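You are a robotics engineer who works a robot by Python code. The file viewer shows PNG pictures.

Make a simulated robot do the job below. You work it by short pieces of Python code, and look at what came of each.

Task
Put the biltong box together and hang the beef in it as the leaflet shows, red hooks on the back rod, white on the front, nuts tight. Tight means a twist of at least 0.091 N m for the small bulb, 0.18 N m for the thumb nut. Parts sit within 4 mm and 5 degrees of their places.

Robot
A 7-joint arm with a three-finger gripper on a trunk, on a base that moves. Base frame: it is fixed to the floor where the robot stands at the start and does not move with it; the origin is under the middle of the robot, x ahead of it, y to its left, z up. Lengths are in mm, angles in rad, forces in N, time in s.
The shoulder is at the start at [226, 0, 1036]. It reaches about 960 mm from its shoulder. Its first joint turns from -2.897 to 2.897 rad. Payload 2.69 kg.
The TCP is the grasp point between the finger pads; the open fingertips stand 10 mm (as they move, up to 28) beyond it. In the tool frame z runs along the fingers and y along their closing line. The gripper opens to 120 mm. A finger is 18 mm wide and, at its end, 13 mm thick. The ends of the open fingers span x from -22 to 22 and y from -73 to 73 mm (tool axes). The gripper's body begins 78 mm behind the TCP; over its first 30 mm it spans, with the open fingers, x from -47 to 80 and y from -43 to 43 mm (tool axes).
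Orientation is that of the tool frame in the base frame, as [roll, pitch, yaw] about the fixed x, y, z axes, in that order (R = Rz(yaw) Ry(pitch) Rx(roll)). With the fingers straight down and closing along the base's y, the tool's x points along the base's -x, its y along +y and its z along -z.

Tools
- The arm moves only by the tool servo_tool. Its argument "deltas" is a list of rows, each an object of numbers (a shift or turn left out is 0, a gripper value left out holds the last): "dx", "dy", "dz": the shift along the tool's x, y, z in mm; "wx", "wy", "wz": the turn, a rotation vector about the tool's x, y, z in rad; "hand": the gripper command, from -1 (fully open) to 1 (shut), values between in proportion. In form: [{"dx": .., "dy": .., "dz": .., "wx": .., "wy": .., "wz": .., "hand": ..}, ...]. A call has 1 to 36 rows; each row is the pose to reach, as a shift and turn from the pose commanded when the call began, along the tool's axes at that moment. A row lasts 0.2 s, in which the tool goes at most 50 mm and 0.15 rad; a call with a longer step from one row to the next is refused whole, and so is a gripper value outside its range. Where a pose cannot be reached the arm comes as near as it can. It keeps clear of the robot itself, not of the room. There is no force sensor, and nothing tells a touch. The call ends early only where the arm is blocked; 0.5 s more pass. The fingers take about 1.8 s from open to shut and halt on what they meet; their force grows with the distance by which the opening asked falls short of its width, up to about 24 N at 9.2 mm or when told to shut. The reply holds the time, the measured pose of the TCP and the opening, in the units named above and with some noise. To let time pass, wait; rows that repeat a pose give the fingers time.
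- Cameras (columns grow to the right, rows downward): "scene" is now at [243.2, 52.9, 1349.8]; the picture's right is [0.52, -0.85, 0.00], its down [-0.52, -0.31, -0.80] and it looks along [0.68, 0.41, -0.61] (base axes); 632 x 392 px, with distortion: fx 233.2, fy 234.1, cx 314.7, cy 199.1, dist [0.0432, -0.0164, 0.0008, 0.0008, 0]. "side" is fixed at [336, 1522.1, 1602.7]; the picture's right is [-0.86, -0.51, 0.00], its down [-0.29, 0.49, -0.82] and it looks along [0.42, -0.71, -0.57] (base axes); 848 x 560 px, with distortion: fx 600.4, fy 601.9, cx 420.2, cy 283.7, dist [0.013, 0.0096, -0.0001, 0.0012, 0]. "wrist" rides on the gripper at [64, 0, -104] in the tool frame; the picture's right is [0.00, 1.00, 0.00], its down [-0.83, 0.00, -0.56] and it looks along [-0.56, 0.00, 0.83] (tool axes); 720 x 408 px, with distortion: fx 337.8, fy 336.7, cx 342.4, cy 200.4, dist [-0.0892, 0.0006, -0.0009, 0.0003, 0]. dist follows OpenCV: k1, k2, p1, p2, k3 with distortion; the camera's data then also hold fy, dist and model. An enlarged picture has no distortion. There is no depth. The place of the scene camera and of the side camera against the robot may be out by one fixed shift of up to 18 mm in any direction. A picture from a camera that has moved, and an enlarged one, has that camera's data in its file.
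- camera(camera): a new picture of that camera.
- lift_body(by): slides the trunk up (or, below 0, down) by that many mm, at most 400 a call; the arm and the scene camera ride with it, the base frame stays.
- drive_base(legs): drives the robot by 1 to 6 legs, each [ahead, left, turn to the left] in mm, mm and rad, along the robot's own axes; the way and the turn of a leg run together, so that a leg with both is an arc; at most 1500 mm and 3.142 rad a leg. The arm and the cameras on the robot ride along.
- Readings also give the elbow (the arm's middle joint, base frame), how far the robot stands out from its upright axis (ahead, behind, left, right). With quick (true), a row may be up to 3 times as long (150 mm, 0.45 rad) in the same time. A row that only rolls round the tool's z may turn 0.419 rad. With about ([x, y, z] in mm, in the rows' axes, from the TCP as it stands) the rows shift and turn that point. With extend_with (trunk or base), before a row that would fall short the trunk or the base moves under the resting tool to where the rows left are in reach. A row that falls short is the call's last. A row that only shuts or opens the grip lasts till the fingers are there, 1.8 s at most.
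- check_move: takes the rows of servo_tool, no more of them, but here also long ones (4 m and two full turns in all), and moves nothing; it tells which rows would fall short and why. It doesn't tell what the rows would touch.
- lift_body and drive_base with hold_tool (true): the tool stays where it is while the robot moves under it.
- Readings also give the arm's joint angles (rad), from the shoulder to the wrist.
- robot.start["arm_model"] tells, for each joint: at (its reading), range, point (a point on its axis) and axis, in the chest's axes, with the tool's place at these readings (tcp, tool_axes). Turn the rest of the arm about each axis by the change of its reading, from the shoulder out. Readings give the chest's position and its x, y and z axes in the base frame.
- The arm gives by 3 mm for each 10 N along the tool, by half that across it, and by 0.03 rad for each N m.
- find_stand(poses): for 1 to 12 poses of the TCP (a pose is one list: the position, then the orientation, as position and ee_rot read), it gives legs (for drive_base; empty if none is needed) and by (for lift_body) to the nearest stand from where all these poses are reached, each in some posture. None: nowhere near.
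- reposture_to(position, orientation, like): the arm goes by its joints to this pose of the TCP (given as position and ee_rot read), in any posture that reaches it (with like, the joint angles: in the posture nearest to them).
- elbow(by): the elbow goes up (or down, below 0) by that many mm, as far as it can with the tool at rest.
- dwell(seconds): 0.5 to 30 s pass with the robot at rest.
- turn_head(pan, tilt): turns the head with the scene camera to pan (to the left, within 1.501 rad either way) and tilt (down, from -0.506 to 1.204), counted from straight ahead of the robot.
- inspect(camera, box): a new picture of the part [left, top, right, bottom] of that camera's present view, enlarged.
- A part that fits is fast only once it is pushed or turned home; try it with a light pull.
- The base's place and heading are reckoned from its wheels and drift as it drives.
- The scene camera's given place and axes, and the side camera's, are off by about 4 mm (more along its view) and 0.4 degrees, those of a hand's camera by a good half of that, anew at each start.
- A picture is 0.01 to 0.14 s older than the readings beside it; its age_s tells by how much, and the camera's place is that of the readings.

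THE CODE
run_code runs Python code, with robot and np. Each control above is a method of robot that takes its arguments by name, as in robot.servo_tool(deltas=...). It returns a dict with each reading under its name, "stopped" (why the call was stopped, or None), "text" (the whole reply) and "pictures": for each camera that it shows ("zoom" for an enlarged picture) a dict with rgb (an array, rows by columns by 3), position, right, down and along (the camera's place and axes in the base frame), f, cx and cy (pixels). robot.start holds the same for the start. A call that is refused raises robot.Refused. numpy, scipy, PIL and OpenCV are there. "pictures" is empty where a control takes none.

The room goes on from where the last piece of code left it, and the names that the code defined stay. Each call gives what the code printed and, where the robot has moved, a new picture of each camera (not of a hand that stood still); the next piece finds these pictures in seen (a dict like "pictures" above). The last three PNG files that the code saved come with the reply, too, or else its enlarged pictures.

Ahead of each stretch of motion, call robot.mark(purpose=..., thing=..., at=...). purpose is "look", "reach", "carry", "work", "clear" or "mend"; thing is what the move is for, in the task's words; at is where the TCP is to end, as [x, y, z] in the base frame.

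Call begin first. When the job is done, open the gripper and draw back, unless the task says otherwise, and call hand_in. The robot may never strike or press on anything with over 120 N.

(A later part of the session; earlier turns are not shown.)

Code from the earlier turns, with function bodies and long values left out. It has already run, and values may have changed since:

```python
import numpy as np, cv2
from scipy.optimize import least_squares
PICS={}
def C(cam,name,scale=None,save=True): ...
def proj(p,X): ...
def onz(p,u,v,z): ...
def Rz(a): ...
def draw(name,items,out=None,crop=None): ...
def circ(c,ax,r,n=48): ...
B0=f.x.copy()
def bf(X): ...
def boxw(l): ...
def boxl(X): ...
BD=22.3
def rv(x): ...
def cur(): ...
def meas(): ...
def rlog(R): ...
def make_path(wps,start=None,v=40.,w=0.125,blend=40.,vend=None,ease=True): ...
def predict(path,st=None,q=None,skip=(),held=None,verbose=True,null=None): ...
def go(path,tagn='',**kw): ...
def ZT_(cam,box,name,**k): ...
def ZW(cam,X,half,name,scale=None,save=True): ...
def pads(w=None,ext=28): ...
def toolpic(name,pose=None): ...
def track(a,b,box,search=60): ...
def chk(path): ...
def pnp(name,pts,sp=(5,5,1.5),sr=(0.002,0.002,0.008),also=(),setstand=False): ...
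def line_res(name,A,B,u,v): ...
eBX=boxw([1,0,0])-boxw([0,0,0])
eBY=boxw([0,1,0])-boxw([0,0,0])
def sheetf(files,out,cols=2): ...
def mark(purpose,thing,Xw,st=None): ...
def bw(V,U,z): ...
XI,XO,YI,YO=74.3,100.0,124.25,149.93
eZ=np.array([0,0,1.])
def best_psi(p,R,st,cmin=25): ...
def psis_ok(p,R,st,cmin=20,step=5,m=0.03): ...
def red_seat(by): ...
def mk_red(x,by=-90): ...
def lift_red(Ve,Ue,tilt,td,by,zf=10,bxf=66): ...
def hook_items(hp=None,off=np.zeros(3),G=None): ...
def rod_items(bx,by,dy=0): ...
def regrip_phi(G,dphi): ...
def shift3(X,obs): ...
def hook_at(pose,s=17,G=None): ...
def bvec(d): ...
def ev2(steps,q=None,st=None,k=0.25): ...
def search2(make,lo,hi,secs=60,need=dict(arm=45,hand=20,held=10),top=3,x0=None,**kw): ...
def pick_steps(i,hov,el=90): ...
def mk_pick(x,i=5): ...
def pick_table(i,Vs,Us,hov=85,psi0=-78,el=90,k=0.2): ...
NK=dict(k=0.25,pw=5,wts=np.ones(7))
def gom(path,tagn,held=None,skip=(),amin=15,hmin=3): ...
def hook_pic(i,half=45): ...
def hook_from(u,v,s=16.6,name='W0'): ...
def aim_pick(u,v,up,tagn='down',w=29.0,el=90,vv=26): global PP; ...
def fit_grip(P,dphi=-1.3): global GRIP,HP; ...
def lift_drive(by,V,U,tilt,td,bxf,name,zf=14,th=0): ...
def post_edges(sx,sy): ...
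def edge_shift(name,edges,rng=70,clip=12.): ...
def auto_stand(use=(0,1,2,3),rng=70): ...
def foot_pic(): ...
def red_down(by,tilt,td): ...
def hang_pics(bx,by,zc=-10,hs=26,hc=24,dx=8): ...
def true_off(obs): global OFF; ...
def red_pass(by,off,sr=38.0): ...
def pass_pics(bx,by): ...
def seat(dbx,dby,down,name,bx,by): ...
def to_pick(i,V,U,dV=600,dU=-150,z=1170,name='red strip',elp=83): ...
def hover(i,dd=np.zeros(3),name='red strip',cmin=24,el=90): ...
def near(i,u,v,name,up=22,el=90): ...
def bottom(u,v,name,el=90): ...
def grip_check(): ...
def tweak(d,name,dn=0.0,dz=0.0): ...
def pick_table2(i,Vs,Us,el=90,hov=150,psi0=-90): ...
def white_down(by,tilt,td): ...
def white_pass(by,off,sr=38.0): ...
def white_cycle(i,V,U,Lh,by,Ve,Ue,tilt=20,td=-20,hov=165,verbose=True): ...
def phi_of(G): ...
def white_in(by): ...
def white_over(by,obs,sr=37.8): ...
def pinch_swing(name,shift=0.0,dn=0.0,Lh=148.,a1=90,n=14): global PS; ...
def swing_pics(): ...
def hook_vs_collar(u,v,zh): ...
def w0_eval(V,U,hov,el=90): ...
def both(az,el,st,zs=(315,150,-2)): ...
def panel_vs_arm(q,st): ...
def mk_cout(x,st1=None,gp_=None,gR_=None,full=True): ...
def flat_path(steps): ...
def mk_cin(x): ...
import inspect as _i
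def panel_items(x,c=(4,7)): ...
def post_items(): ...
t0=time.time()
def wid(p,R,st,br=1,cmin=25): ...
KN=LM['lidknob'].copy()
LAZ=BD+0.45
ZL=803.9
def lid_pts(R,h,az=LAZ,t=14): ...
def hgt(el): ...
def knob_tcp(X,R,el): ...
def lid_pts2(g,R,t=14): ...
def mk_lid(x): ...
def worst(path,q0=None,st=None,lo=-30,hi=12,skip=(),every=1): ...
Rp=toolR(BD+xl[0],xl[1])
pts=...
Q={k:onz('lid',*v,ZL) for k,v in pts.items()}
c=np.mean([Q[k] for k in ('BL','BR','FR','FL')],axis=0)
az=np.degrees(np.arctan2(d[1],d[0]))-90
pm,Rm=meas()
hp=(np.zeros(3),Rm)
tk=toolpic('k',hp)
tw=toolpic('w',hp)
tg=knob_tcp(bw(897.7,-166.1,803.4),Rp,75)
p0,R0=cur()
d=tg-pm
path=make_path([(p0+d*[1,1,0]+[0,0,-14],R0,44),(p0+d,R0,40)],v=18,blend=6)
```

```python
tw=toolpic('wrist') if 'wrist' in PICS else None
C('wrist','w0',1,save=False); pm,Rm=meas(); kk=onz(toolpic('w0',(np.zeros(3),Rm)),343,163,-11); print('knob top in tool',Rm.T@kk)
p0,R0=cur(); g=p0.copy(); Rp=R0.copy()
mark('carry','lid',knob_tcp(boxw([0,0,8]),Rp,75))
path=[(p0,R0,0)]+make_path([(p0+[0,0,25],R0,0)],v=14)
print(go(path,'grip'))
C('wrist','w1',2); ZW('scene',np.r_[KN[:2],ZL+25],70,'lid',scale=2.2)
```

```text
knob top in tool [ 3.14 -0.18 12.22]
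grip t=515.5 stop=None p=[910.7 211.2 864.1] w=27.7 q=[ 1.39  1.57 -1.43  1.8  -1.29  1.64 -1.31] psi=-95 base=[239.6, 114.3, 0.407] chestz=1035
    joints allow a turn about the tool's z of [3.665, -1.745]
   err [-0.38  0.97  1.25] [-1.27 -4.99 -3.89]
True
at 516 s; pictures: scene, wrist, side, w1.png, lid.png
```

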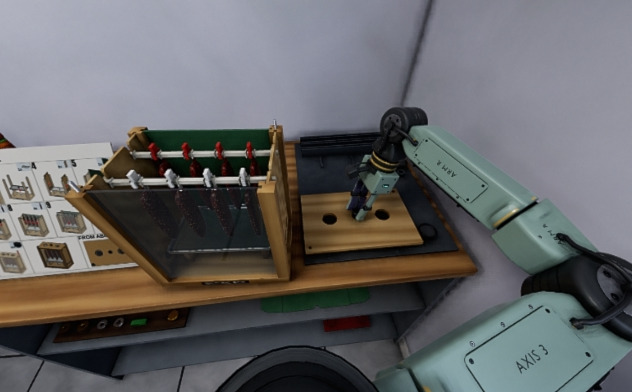

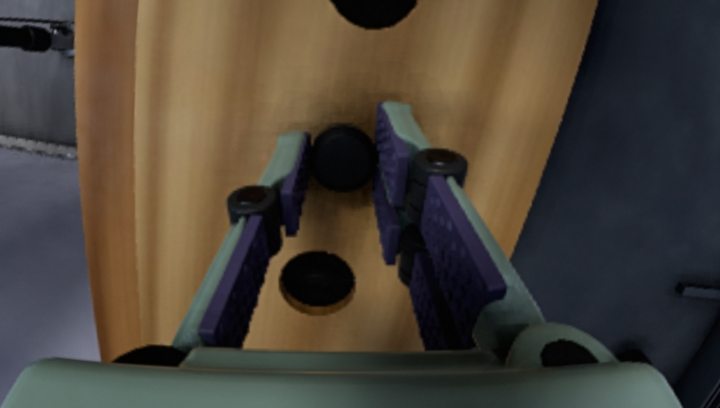

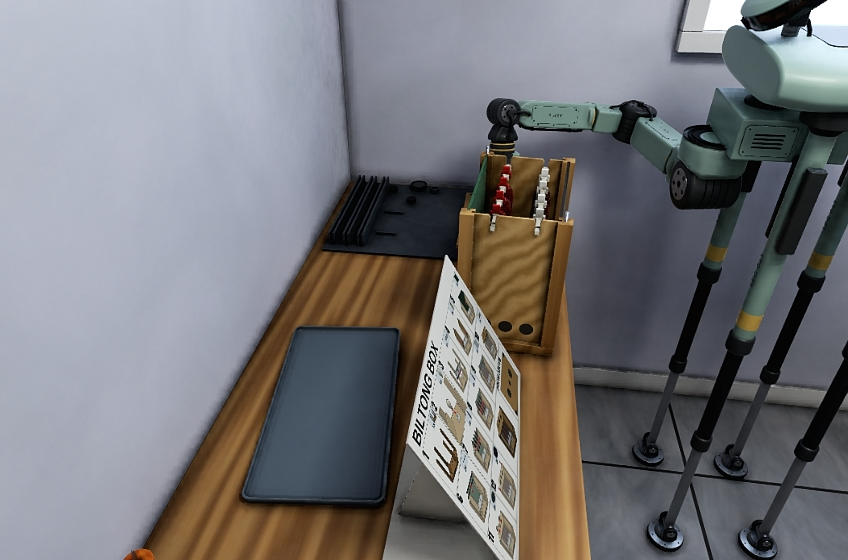

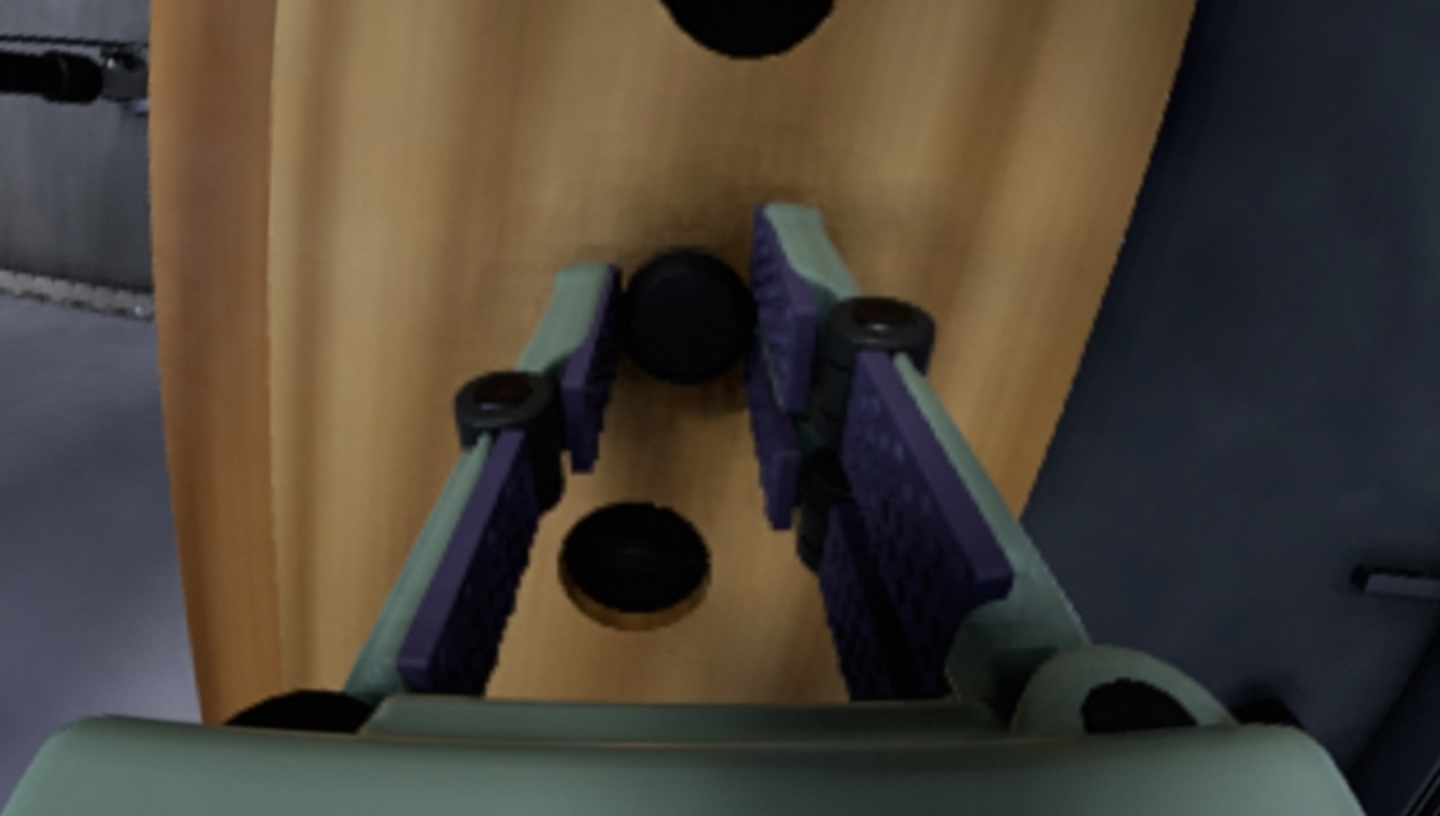

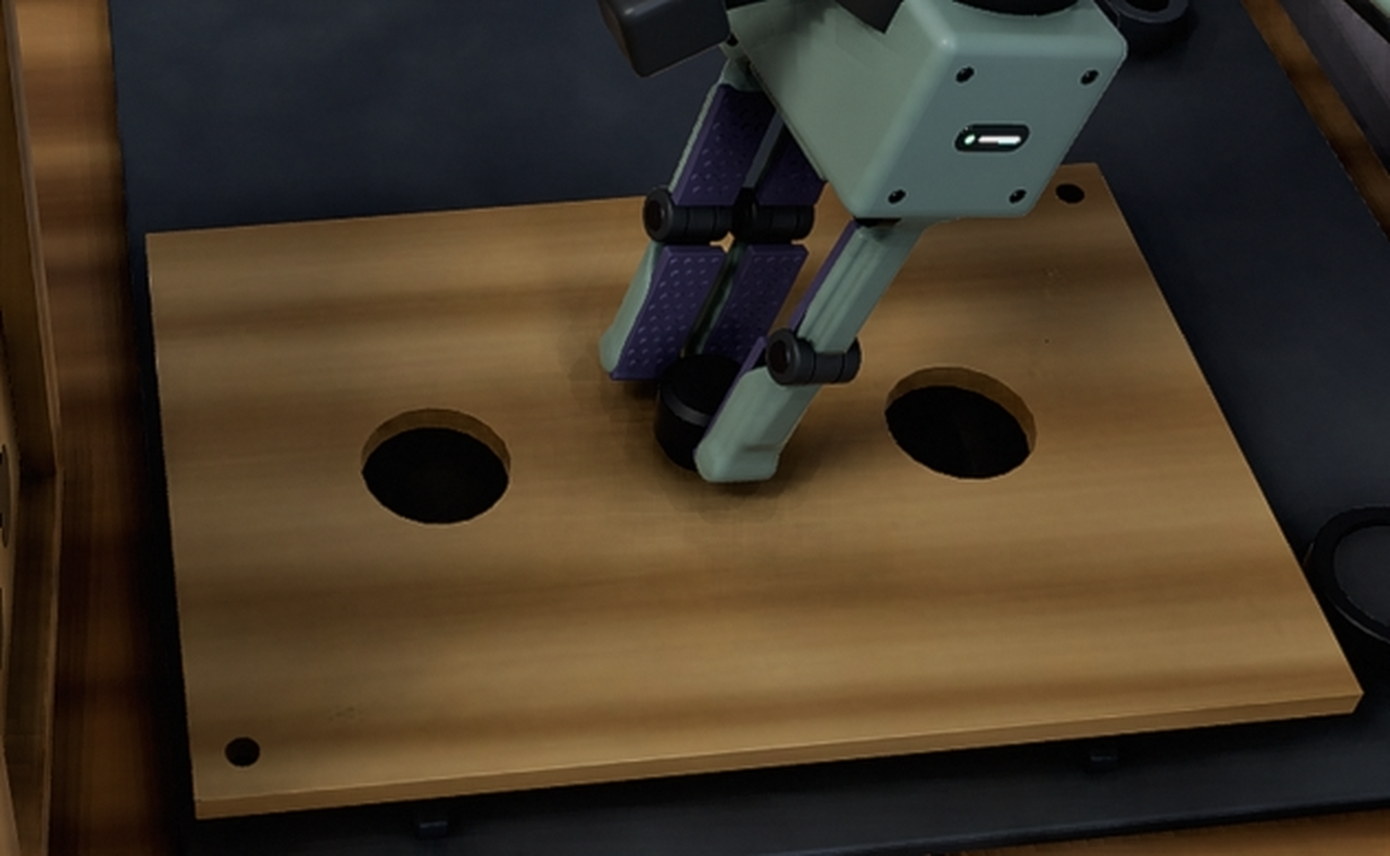

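```python
LX,LY,LTK=100.,149.85,8.
LP={'BL':(LX,LY,0),'BR':(LX,-LY,0),'FR':(-LX,-LY,0),'FL':(-LX,LY,0),'hFL':(-87.,137.,0),'hBR':(87.,-137.,0),'vL':(0,75,0),'vR':(0,-75,0)}
for k in ('BL','BR','FR','FL'): LP[k+'b']=(*LP[k][:2],-LTK)
def fit_lid(c0,R0,pts=(),lines=(),sig=(30,30,30,.05,.05,.1)):
    "returns centre of the top face and axes"
    def W(x,L): return c0+x[:3]+rv(x[3:])@R0@np.array(LP[L] if isinstance(L,str) else L,float)
    def res(x):
        r=list(x/np.array(sig))
        for L,n,u,v in pts: r+=list((proj(n,W(x,L))[0]-(u,v))/1.5)
        for A,B,n,u,v in lines: r.append(line_res(n,W(x,A),W(x,B),u,v)/1.5)
        return np.array(r)
    f=least_squares(res,np.zeros(6),x_scale=[1,1,1,.005,.005,.005]); x=f.x; sd=np.sqrt(np.diag(np.linalg.inv(f.jac.T@f.jac)))
    c,R=c0+x[:3],rv(x[3:])@R0; Rb_=Rz(B0[3])
    print('lid: box pos',boxl(c),'rot mrad (box axes)',rlog(Rb_.T@R)*1000,'sd',sd[:3],sd[3:]*1000,'res',np.abs(f.fun[6:]*1.5).max().round(1))
    return c,R
cl_,Rl_=fit_lid(np.r_[KN[:2],ZL+25],Rz(np.radians(LAZ)),pts=[('BL','lid',146,234),('BR','lid',1096,162),('FR','lid',1363,693),('FL','lid',195,801),('hFL','lid',242,752),('hBR','lid',1070,193),('vL','lid',436,465),('vR','lid',960,422)])
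print(bf(cl_),bf(meas()[0]))
def lid_cmd(c,R,up,frac=1.0):
    "tool command that puts the lid level, its underside 'up' above the posts"
    p,Rc=cur(); Q=rv(frac*rlog(Rz(B0[3])@R.T)); return boxw([0,0,LTK+up])+Q@(p-c),Q@Rc
p0,R0=cur(); LG=(np.array([[x,y,z] for x in np.linspace(-100,100,9) for y in np.linspace(-150,150,13) for z in (0,-8)])@Rl_.T+cl_-p0)@R0
pt,Rt=lid_cmd(cl_,Rl_,33); print(boxl(pt))
path=make_path([(p0+bw(0,-6,100),R0,0),(np.r_[(p0+bw(0,-6,0))[:2],pt[2]+3],Rt,0),(pt,Rt,0)],blend=20,v=36)
predict(path,held=LG,skip=('bench',),null=NK); print(chk(path)); worst(path)
```

```text
lid: box pos [  64.6  -331.99 -262.22] rot mrad (box axes) [-2.93  4.53 67.53] sd [0.56 0.16 0.7 ] [2.91 2.9  1.66] res 0.7
[ 896.51 -166.02  822.4 ] [ 899.43 -169.64  864.1 ]
[ 2.71 -4.77 81.44]
  rows 20 arm 53 elbow/wallR @0 | hand 54 finger/studBR @14 | held 13 studBR @17 | lim 0.04 j6 @8  psi [-94, -91, -89, -87, -85, -83, -84] -85 q [ 0.76  2.1  -1.04  1.64 -0.82  1.75 -0.48]
True
-93:53 elbow/wallR@-91 | -92:55 elbow/wallR@-93 | -91:57 elbow/wallR@-95 | -90:61 elbow/wallR@-97 | -90:66 elbow/wallR@-99 | -89:72 elbow/wallR@-101 | -89:80 elbow/wallR@-101 | -88:90 elbow/wallR@-98 | -88:104 elbow/wallR@-92 | -87:107 elbow/wallR@-93 | -86:110 elbow/wallR@-95 | -85:114 elbow/wallR@-97 | -84:122 elbow/wallR@-97 | -84:131 elbow/wallR@-93 | -83:143 elbow/wallR@-90 | -83:157 elbow/wallR@-95 | -82:146 upper/postFR@-107 | -82:132 upper/postFR@-107 | -83:120 upper/postFR@-108 | -84:109 upper/postFR@-109
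at 516 s; pictures: scene, wrist, side
```

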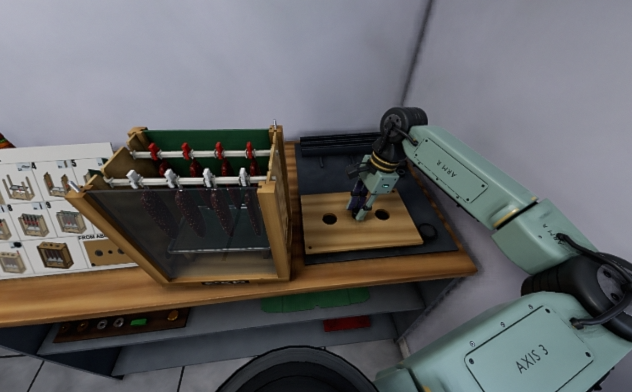

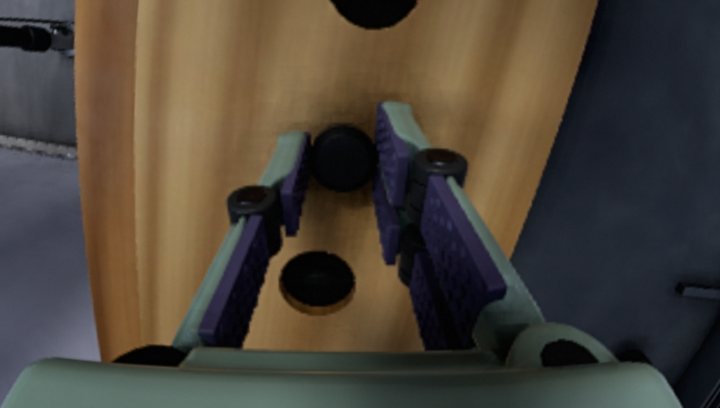

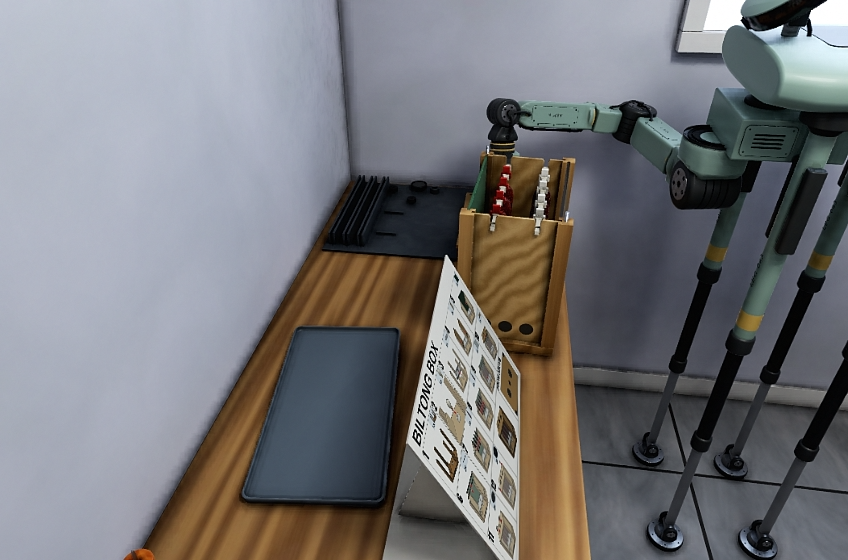

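```python
C('wrist','w2',2,save=False)
print(track(PICS['w1']['rgb'],PICS['w2']['rgb'],(540,480,730,650),20))
pm,Rm=meas(); hp=(np.zeros(3),Rm); t2=toolpic('w2',hp)
def fit_in_hand(obs,pic):
    R0=Rz(np.radians(LAZ))
    def res(x): return np.concatenate([proj(pic,x[:3]+rv(x[3:])@R0@np.array(L,float))[0]-uv for L,uv in obs]+[x[3:]/0.01])
    f=least_squares(res,[0,0,-38,0,0,0]); print(f.x[:3],f.x[3:]*1000,np.abs(f.fun).max()); return f.x
def circ(c,r,n=40): return [np.array(c)+[r*np.cos(a),r*np.sin(a),0] for a in np.linspace(0,2*np.pi,n)]
x=fit_in_hand([((0,-75,0),(635,566)),((0,0,24.7),(688,320)),((0,75-20.7,0),(748,57)),((-20.7,-75,0),(559,557)),((20.7,-75,0),(711,574))],t2)
t0=toolpic('w0',hp); x0=fit_in_hand([((0,-75,0),(316.5,288)),((0,0,24.7),(343,163)),((0,75-20.7,0),(376,27)),((-20.7,-75,0),(277.5,284)),((20.7,-75,0),(355.5,292))],t0)
auto_stand(); ZW('scene',np.r_[KN[:2],ZL+25],70,'lid2',scale=2.2,save=False); print(proj('lid2',cl_),proj('lid',cl_),track(PICS['lid']['rgb'],PICS['lid2']['rgb'],(340,380,540,560)))
```

```text
Traceback (most recent call last):
  File "code372", line 2, in <module>
    print(track(PICS['w1']['rgb'],PICS['w2']['rgb'],(540,480,730,650),20))
          ~~~~~^^^^^^^^^^^^^^^^^^^^^^^^^^^^^^^^^^^^^^^^^^^^^^^^^^^^^^^^^^
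  File "code49", line 6, in track
    m=cv2.matchTemplate(W,T,cv2.TM_CCOEFF_NORMED); y,x=np.unravel_index(m.argmax(),m.shape)
cv2.error: OpenCV(4.12.0) /io/opencv/modules/imgproc/src/templmatch.cpp:587: error: (-215:Assertion failed) corr.rows <= img.rows + templ.rows - 1 && corr.cols <= img.cols + templ.cols - 1 in function 'crossCorr'
at 516 s; pictures: none, as the robot has not moved
```

```python
print(PICS['w1']['rgb'].shape)
print(track(PICS['w1']['rgb'],PICS['w2']['rgb'],(270,240,365,325),10))
pm,Rm=meas(); hp=(np.zeros(3),Rm); t2=toolpic('w2',hp)
def fit_in_hand(obs,pic):
    R0=Rz(np.radians(LAZ))
    def res(x): return np.concatenate([proj(pic,x[:3]+rv(x[3:])@R0@np.array(L,float))[0]-uv for L,uv in obs]+[x[3:]/0.03])
    f=least_squares(res,[0,0,-38,0,0,0]); print(f.x[:3],f.x[3:]*1000,np.abs(f.fun).max()); return f.x
x=fit_in_hand([((0,-75,0),(635,566)),((0,0,24.7),(688,320)),((0,75-20.7,0),(748,57)),((-20.7,-75,0),(559,557)),((20.7,-75,0),(711,574))],t2)
t0=toolpic('w0',hp); x0=fit_in_hand([((0,-75,0),(316.5,288)),((0,0,24.7),(343,163)),((0,75-20.7,0),(376,27)),((-20.7,-75,0),(277.5,284)),((20.7,-75,0),(355.5,292))],t0)
auto_stand(); ZW('scene',np.r_[KN[:2],ZL+25],70,'lid2',scale=2.2,save=False); print(proj('lid2',cl_),proj('lid',cl_),track(PICS['lid']['rgb'],PICS['lid2']['rgb'],(155,170,245,255))[0]*2.2)
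```

```text
(408, 720, 3)
(array([0.01, 0.  ]), 0.9996886253356934)
[ -2.12   5.7  -41.46] [  4.14 -11.12 -38.89] 5.535468928244427
[ -1.92   5.57 -36.33] [  8.45 -16.02 -41.41] 3.3877527029612224
   B0 [-1.  3.] 3.07   B1 [0. 3.] 3.05   B2 [0. 1.] 3.0   B3 [-1.  1.] 3.19
  pnp [-0.01  0.11  0.57] [-1.09 -0.31  0.04] res px 0.7
  stand [ 468.46    7.62 1035.  ]
[[700.3 443. ]] [[699.84 442.94]] [ 0. -0.]
at 516 s; pictures: posts.png
```

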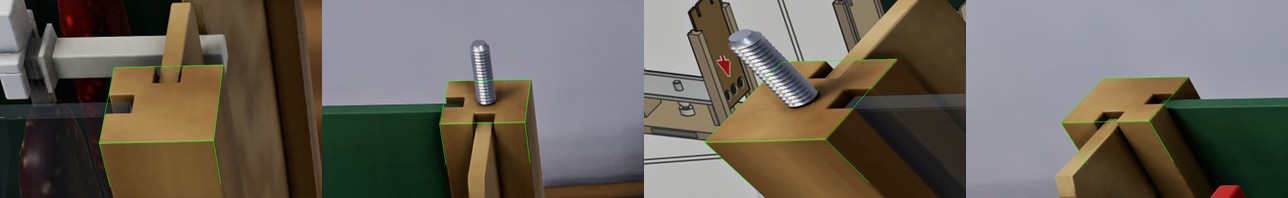

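```python
p0,R0=cur(); path=make_path([(p0+bw(0,-3,48),R0,0)],v=16)
print(gom(path,'lift',held=LG,skip=('bench',)))
C('wrist','w3',2,save=False); print(track(PICS['w2']['rgb'],PICS['w3']['rgb'],(275,290,360,322),10),track(PICS['w2']['rgb'],PICS['w3']['rgb'],(325,12,420,45),10))
```

```text
rows 5 arm 53 elbow/wallR @0 | hand 124 hand/postBR @0 | held 30 postBR @0 | lim 0.36 j6 @3  psi [-94, -93, -92, -91, -90] -90 q [ 1.39  1.69 -1.41  1.76 -1.16  1.64 -1.33]
lift t=516.9 stop=None p=[911.6 207.7 912.4] w=27.7 q=[ 1.38  1.63 -1.36  1.76 -1.21  1.7  -1.3 ] psi=-95 base=[239.6, 114.3, 0.407] chestz=1035
    joints allow a turn about the tool's z of [2.793, -1.745]
   err [-0.68  0.23  1.55] [ 0.4  -3.89 -1.9 ]
True
(array([ 0.02, -0.17]), 0.9951047897338867) (array([ 0.06, -0.01]), 0.9990188479423523)
at 517 s; pictures: scene, wrist, side
```

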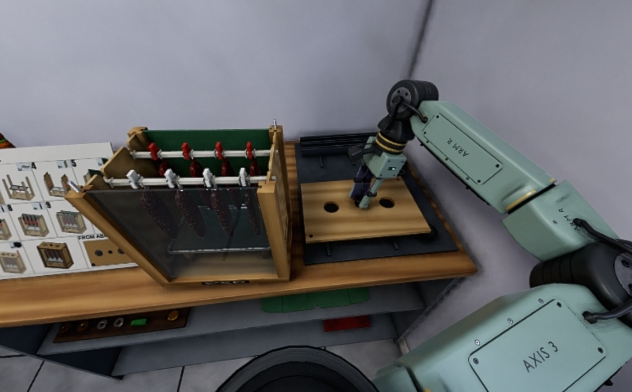

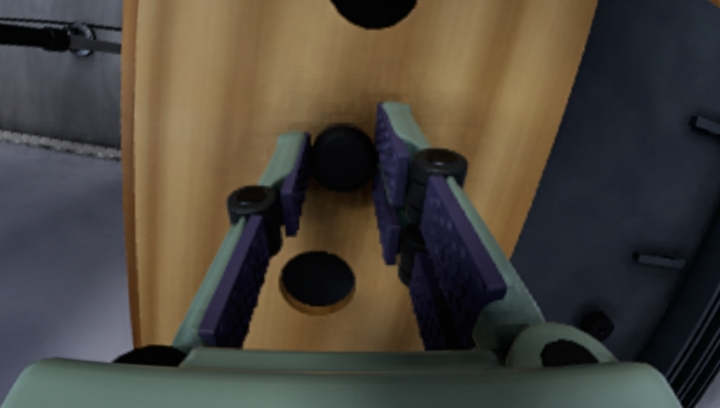

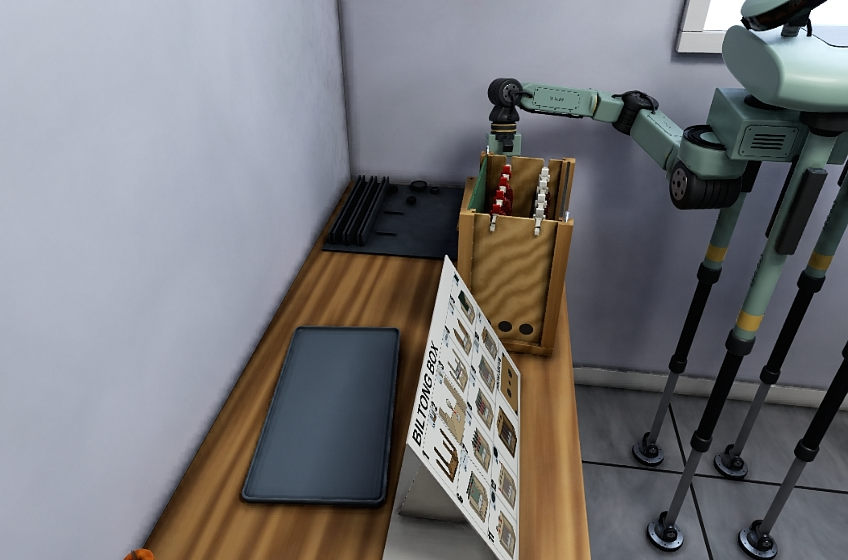

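```python
p0,R0=cur(); pt2=pt+[0,0,3]
path=make_path([(np.r_[(p0+bw(0,-6,0))[:2],pt2[2]+3],Rt,0),(pt2,Rt,0)],blend=22,v=32)
predict(path,held=LG,null=NK)
if predict.res['held']>12: print(gom(path,'carry',held=LG))
C('wrist','w3',2,save=False); print(track(PICS['w2']['rgb'],PICS['w3']['rgb'],(325,12,420,45),10))
```

```text
rows 21 arm 55 elbow/wallR @0 | hand 56 finger/panelR @15 | held 17 studBR @18 | lim 0.03 j6 @8  psi [-94, -91, -89, -87, -85, -84, -84] -85 q [ 0.75  2.09 -1.03  1.64 -0.83  1.76 -0.48]
  rows 21 arm 55 elbow/wallR @0 | hand 56 finger/panelR @15 | held 17 studBR @18 | lim 0.03 j6 @8  psi [-94, -91, -89, -87, -85, -84, -84] -85 q [ 0.75  2.09 -1.03  1.64 -0.83  1.76 -0.48]
carry t=521.6 stop=None p=[ 740.6  500.  1167.8] w=27.7 q=[ 0.73  2.04 -1.    1.65 -0.88  1.8  -0.44] psi=-90 base=[239.6, 114.3, 0.407] chestz=1039
    joints allow a turn about the tool's z of [3.491, -2.618]
   err [ 0.94 -1.4  -1.27] [-5.36 -0.11 -2.08]
True
(array([-0.51, -0.25]), 0.9919397234916687)
at 522 s; pictures: scene, wrist, side
```

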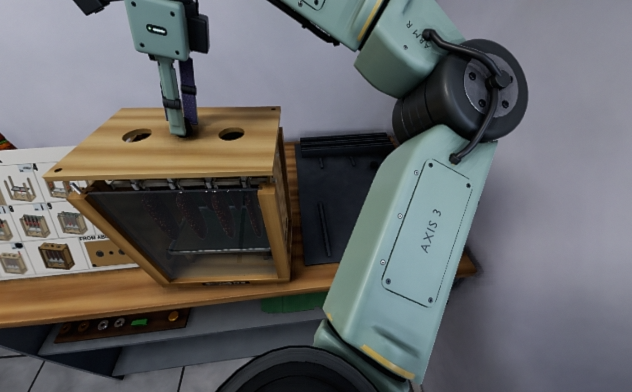

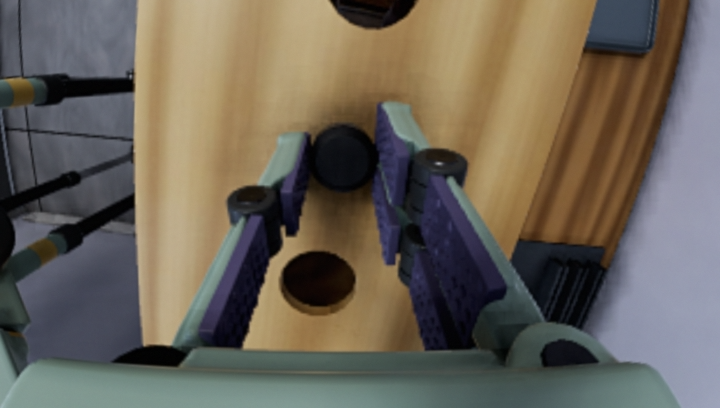

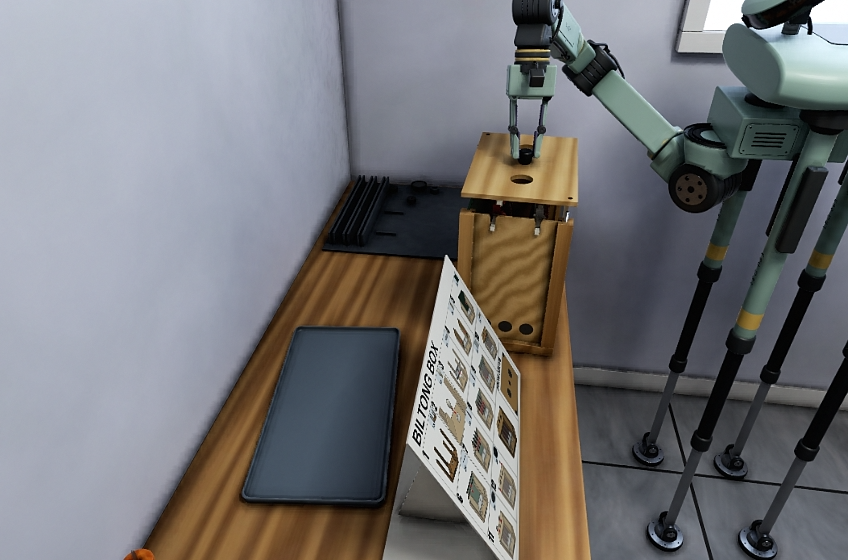

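```python
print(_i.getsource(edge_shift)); 
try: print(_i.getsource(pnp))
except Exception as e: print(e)
CN={'FR':(-1,-1),'BR':(1,-1),'FL':(-1,1),'BL':(1,1)}
TL=[('scene','FL'),('scene','FR'),('scene','BR'),('side','BL'),('side','FL'),('side','FR')]
def lid_items(c,R):
    it=[([c+R@np.array(LP[k+s]) for k in ('BL','BR','FR','FL','BL')],'lime') for s in ('','b')]
    it+=[([c+R@x for x in circ(LP[k],4.4)],'lime') for k in ('hFL','hBR')]; return it
def box_items(): return [([boxw(a),boxw(b)],'cyan') for s in CN.values() for a,b in post_edges(*s)]
def look_lid(z,hs=26,hc=26,items=None,out='t1'):
    ns=[]
    for i,(cam,k) in enumerate(TL):
        sx,sy=CN[k]; n='L%d'%i; ZW(cam,boxw([sx*90,sy*140,z]),hs if cam=='side' else hc,n,scale=0.76 if cam=='side' else 1.02,save=False); ns.append(n)
    show_lid(items,out)
def show_lid(items,out):
    for i in range(6): draw('L%d'%i,items or [],out='L%dd'%i)
    sheetf(['L%dd'%i for i in range(6)],out,cols=2)
def TL_(u,v): return 'L%d'%(int(u//645)+2*int(v//429)),u%645,v%429
look_lid(20)
```

```text
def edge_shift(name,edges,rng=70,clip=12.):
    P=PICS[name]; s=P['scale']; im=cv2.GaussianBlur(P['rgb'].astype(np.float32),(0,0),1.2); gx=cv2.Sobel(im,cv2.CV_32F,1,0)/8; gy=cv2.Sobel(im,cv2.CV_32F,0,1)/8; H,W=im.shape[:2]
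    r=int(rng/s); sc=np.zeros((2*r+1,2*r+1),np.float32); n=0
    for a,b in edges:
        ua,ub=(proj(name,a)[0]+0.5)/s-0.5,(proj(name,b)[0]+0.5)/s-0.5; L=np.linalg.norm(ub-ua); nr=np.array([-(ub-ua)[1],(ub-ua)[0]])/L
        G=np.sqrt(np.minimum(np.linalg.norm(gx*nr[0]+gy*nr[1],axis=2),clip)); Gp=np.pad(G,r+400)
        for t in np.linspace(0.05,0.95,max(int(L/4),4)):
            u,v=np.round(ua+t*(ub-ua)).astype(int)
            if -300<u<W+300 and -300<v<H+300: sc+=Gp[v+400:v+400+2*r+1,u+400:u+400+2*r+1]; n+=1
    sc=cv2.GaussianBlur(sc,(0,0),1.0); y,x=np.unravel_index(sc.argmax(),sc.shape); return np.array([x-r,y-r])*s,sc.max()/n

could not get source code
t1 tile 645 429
at 522 s; pictures: t1.png
```

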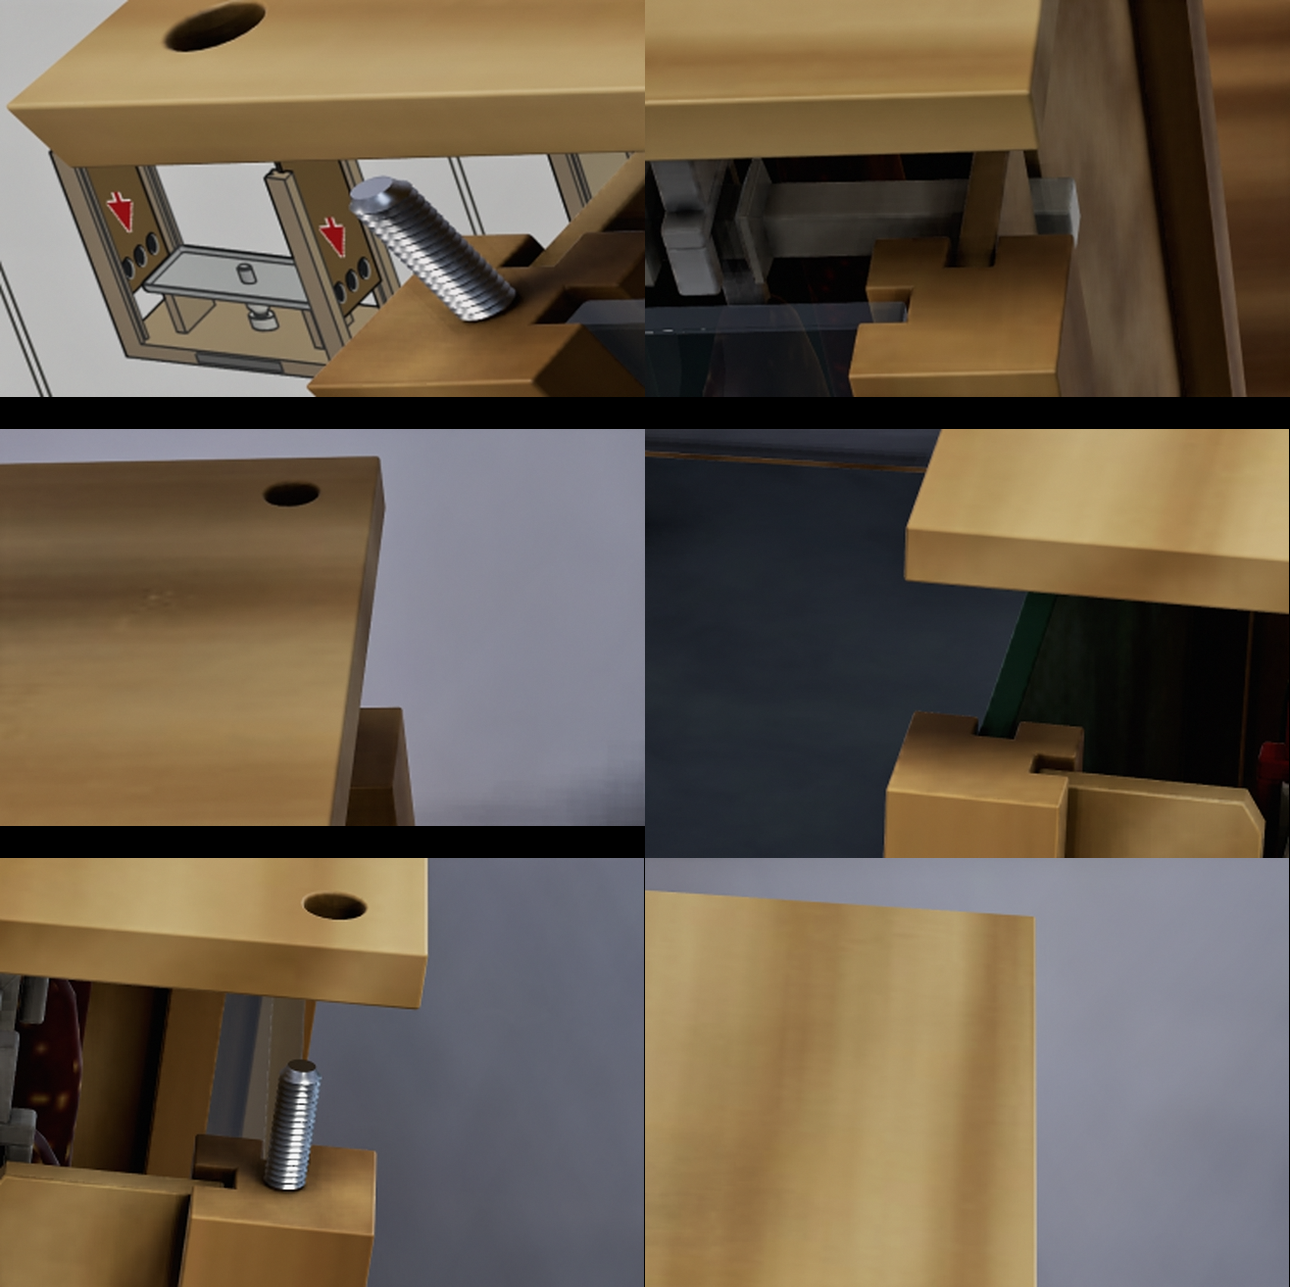

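```python
def pnpL(scene,side):
    pts=lambda L:[(boxw([*X,0][:3]),*TL_(u,v)[1:],TL_(u,v)[0]) for X,u,v in L]
    if scene: pnp('L0',pts(scene),also=('L1','L2'))
    if side: pnp('L3',pts(side),sp=(1,1,1),sr=(0.001,0.001,0.001),also=('L4','L5'))
pnpL([((-XO,YO),306,388),((-XO,YI),533,381),((-XI,-YI),877,239),((-XI,-YO),1073,235),((-XO,-YO),1057,373),((-XO,-YI),849,377),((XO,-YO),401,708),((XI,-YO),391,786)],
     [((XO,YI),915,712),((XI,YI),1083,728),((XO,YO),886,790),((XI,YO),1062,808),((-XI,YI),196,1135),((-XO,YI),376,1152),((-XO,YO),373,1236),((-XI,YO),189,1218)])
obs=[('FL',6,106),('FLb',76,168),('hFL',215,27),('FR',1032,91),('FRb',1039,150),('BR',379,457),('BRb',385,508),('hBR',291,494),('BL',907,528),('BLb',905,579),('FL',427,956),('FLb',420,1009),('hFL',335,906),('FR',1035,917)]
for LTK in (8,9,10):
    for k in ('BL','BR','FR','FL'): LP[k+'b']=(*LP[k][:2],-LTK)
    cl_,Rl_=fit_lid(boxw([0,0,44]),Rz(B0[3]),pts=[(k,*TL_(u,v)) for k,u,v in obs])
```

```text
pnp [-0.02  0.21  0.68] [-1.1   0.17 -0.22] res px 1.0
  pnp [0.05 0.35 0.19] [ 0.09 -0.25 -0.  ] res px 3.3
lid: box pos [-0.15 -1.5  43.2 ] rot mrad (box axes) [0.07 5.39 9.04] sd [0.07 0.09 0.07] [0.63 0.63 0.57] res 6.4
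lid: box pos [-0.09 -1.47 43.53] rot mrad (box axes) [0.47 4.98 9.37] sd [0.07 0.09 0.07] [0.63 0.63 0.57] res 4.0
lid: box pos [-0.03 -1.44 43.87] rot mrad (box axes) [0.88 4.54 9.71] sd [0.07 0.09 0.07] [0.63 0.63 0.58] res 7.0
at 522 s; pictures: none, as the robot has not moved
```

```python
LTK=9.
for k in ('BL','BR','FR','FL'): LP[k+'b']=(*LP[k][:2],-LTK)
cl_,Rl_=fit_lid(boxw([0,0,44]),Rz(B0[3]),pts=[(k,*TL_(u,v)) for k,u,v in obs])
pt,Rt=lid_cmd(cl_,Rl_,22.5); print(boxl(pt)-boxl(cur()[0]))
path=make_path([(pt,Rt,0)],v=6); print(gom(path,'align'))
look_lid(14,items=lid_items(boxw([0,0,31.5]),Rz(B0[3]))[:0])
```

```text
lid: box pos [-0.09 -1.47 43.53] rot mrad (box axes) [0.47 4.98 9.37] sd [0.07 0.09 0.07] [0.63 0.63 0.57] res 4.0
[ -0.15   1.46 -12.02]
  rows 4 arm 142 upper/postFR @3 | hand 49 finger/redhooks @3  | lim 0.14 j2 @0  psi [-91, -91, -91, -92] -92 q [ 0.72  2.   -0.99  1.69 -0.91  1.79 -0.4 ]
align t=522.6 stop=None p=[ 739.7  502.2 1156.6] w=27.7 q=[ 0.73  2.02 -1.01  1.68 -0.89  1.77 -0.42] psi=-89 base=[239.6, 114.3, 0.407] chestz=1039
    joints allow a turn about the tool's z of [3.491, -2.618]
   err [ 0.66 -0.53 -0.45] [-3.45  5.4  -0.97]
True
Traceback (most recent call last):
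  File "code378", line 6, in <module>
    look_lid(14,items=lid_items(boxw([0,0,31.5]),Rz(B0[3]))[:0])
                      ~~~~~~~~~^^^^^^^^^^^^^^^^^^^^^^^^^^^^
  File "code376", line 8, in lid_items
    it+=[([c+R@x for x in circ(LP[k],4.4)],'lime') for k in ('hFL','hBR')]; return it
                          ~~~~^^^^^^^^^^^
TypeError: circ() missing 1 required positional argument: 'r'
at 523 s; pictures: scene, wrist, side
```

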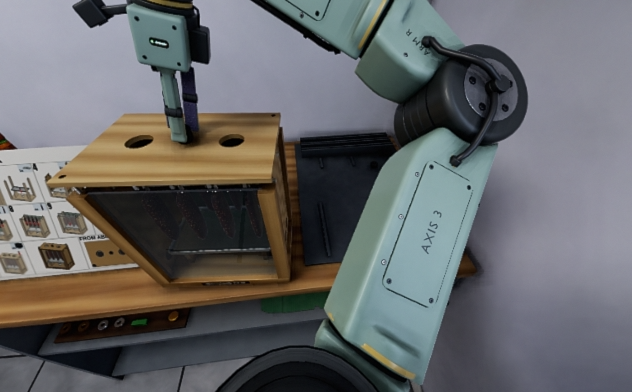

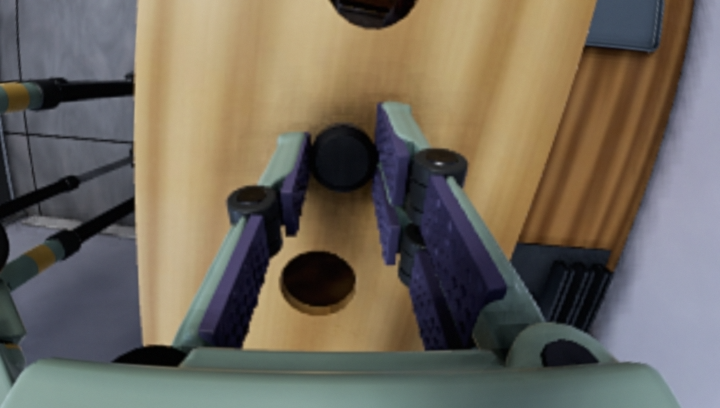

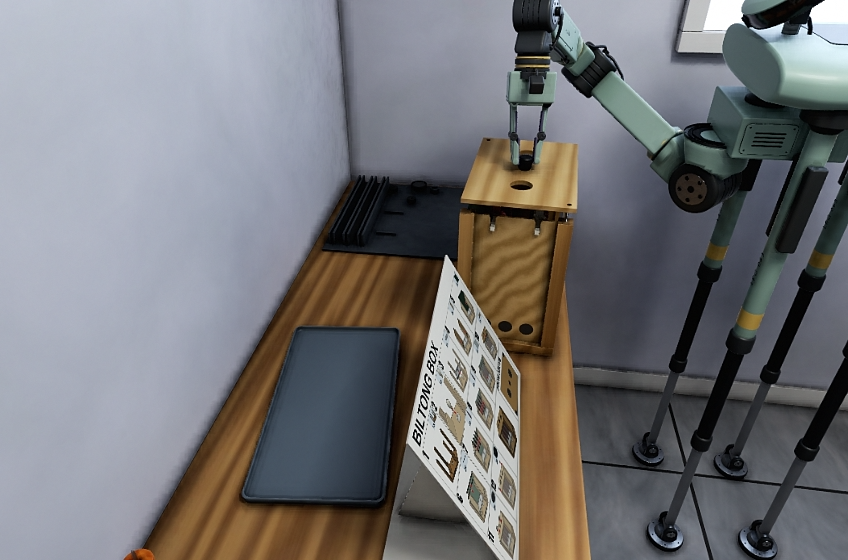

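```python
def ring(c,r,n=40): return [np.array(c,float)+[r*np.cos(a),r*np.sin(a),0] for a in np.linspace(0,2*np.pi,n)]
def lid_items(c,R):
    it=[([c+R@np.array(LP[k+s]) for k in ('BL','BR','FR','FL','BL')],'lime') for s in ('','b')]
    it+=[([c+R@x for x in ring(LP[k],4.4)],'lime') for k in ('hFL','hBR')]; return it
look_lid(14)
```

```text
t1 tile 645 429
at 523 s; pictures: t1.png
```

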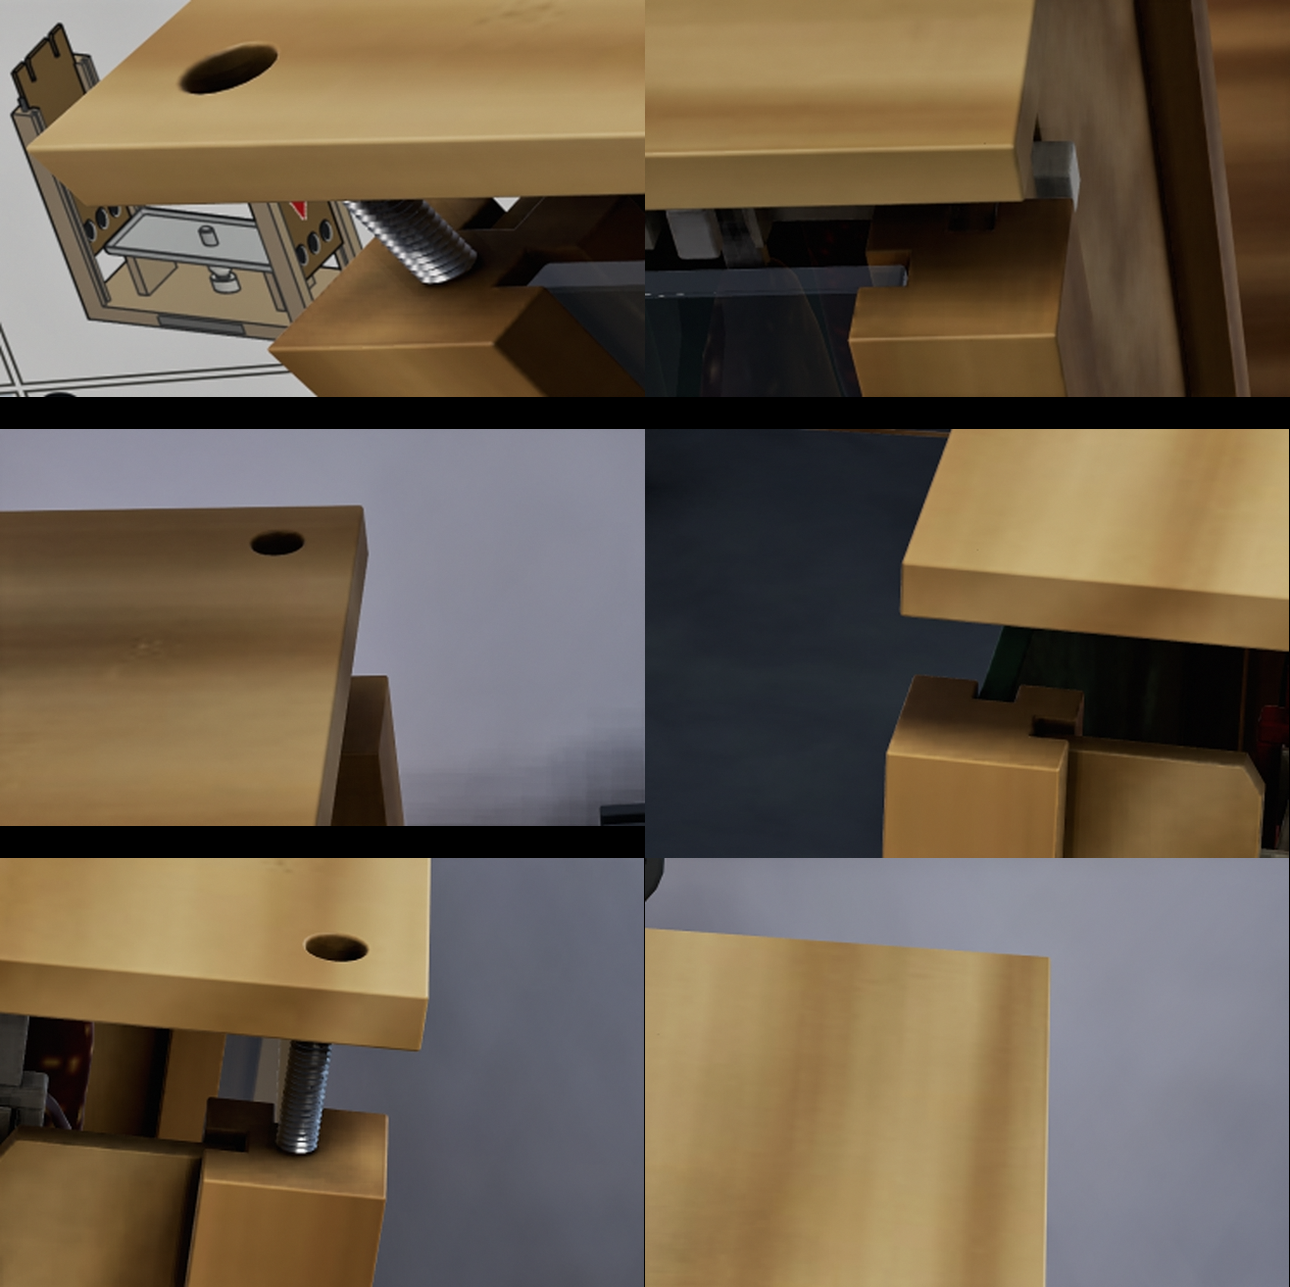

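```python
pnpL([((-XO,YO),268,351),((-XO,YI),494,344),((-XI,-YO),1072,198),((-XO,-YO),1057,335),((-XO,-YI),848,339),((XO,-YO),387,676),((XI,-YO),378,753)],
     [((XO,YI),915,675),((XI,YI),1083,691),((XO,YO),886,753),((XI,YO),1062,770),((-XI,YI),208,1097),((-XO,YI),388,1114),((-XO,YO),385,1199),((-XI,YO),201,1180)])
obs=[('FL',26,149),('FLb',90,206),('hFL',229,69),('FR',1014,146),('FRb',1021,201),('BR',362,506),('BRb',368,553),('hBR',277,543),('BL',903,563),('BLb',901,614),('FL',428,998),('FLb',421,1051),('hFL',336,947),('FR',1049,958)]
cl_,Rl_=fit_lid(boxw([0,0,31]),Rz(B0[3]),pts=[(k,*TL_(u,v)) for k,u,v in obs])
for k in ('hFL','hBR'): print(k,boxl(cl_+Rl_@(np.array(LP[k])-[0,0,9])))
```

```text
pnp [-0.36 -0.17  0.33] [-0.1  -0.58 -0.35] res px 1.5
  pnp [0.07 0.3  0.08] [ 0.21 -0.43 -0.1 ] res px 3.2
lid: box pos [-1.17  0.83 32.15] rot mrad (box axes) [2.68 3.91 1.78] sd [0.07 0.09 0.07] [0.65 0.65 0.58] res 3.3
hFL [-88.45 137.7   23.85]
hBR [  86.03 -135.99   22.44]
at 523 s; pictures: none, as the robot has not moved
```

```python
p0,R0=cur(); d=1.0*eBX-0.7*eBY; R1=rv(Rz(B0[3])@np.array([-0.0015,-0.002,-0.001]))@R0
path=[(p0+d-1.0*eZ,R1,0),(p0+d-3*eZ,R1,0),(p0+d-7*eZ,R1,0),(p0+d-11*eZ,R1,0),(p0+d-15*eZ,R1,0)]
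print(go(path,'onto'))
look_lid(8)
```

```text
onto t=523.9 stop=None p=[ 741.7  501.9 1143.1] w=27.7 q=[ 0.74  2.   -1.02  1.72 -0.91  1.75 -0.42] psi=-89 base=[239.6, 114.3, 0.407] chestz=1039
    joints allow a turn about the tool's z of [3.491, -2.618]
   err [ 1.49 -0.5   1.05] [-1.57 -0.43  0.96]
True
t1 tile 645 429
at 524 s; pictures: scene, wrist, side, t1.png
```

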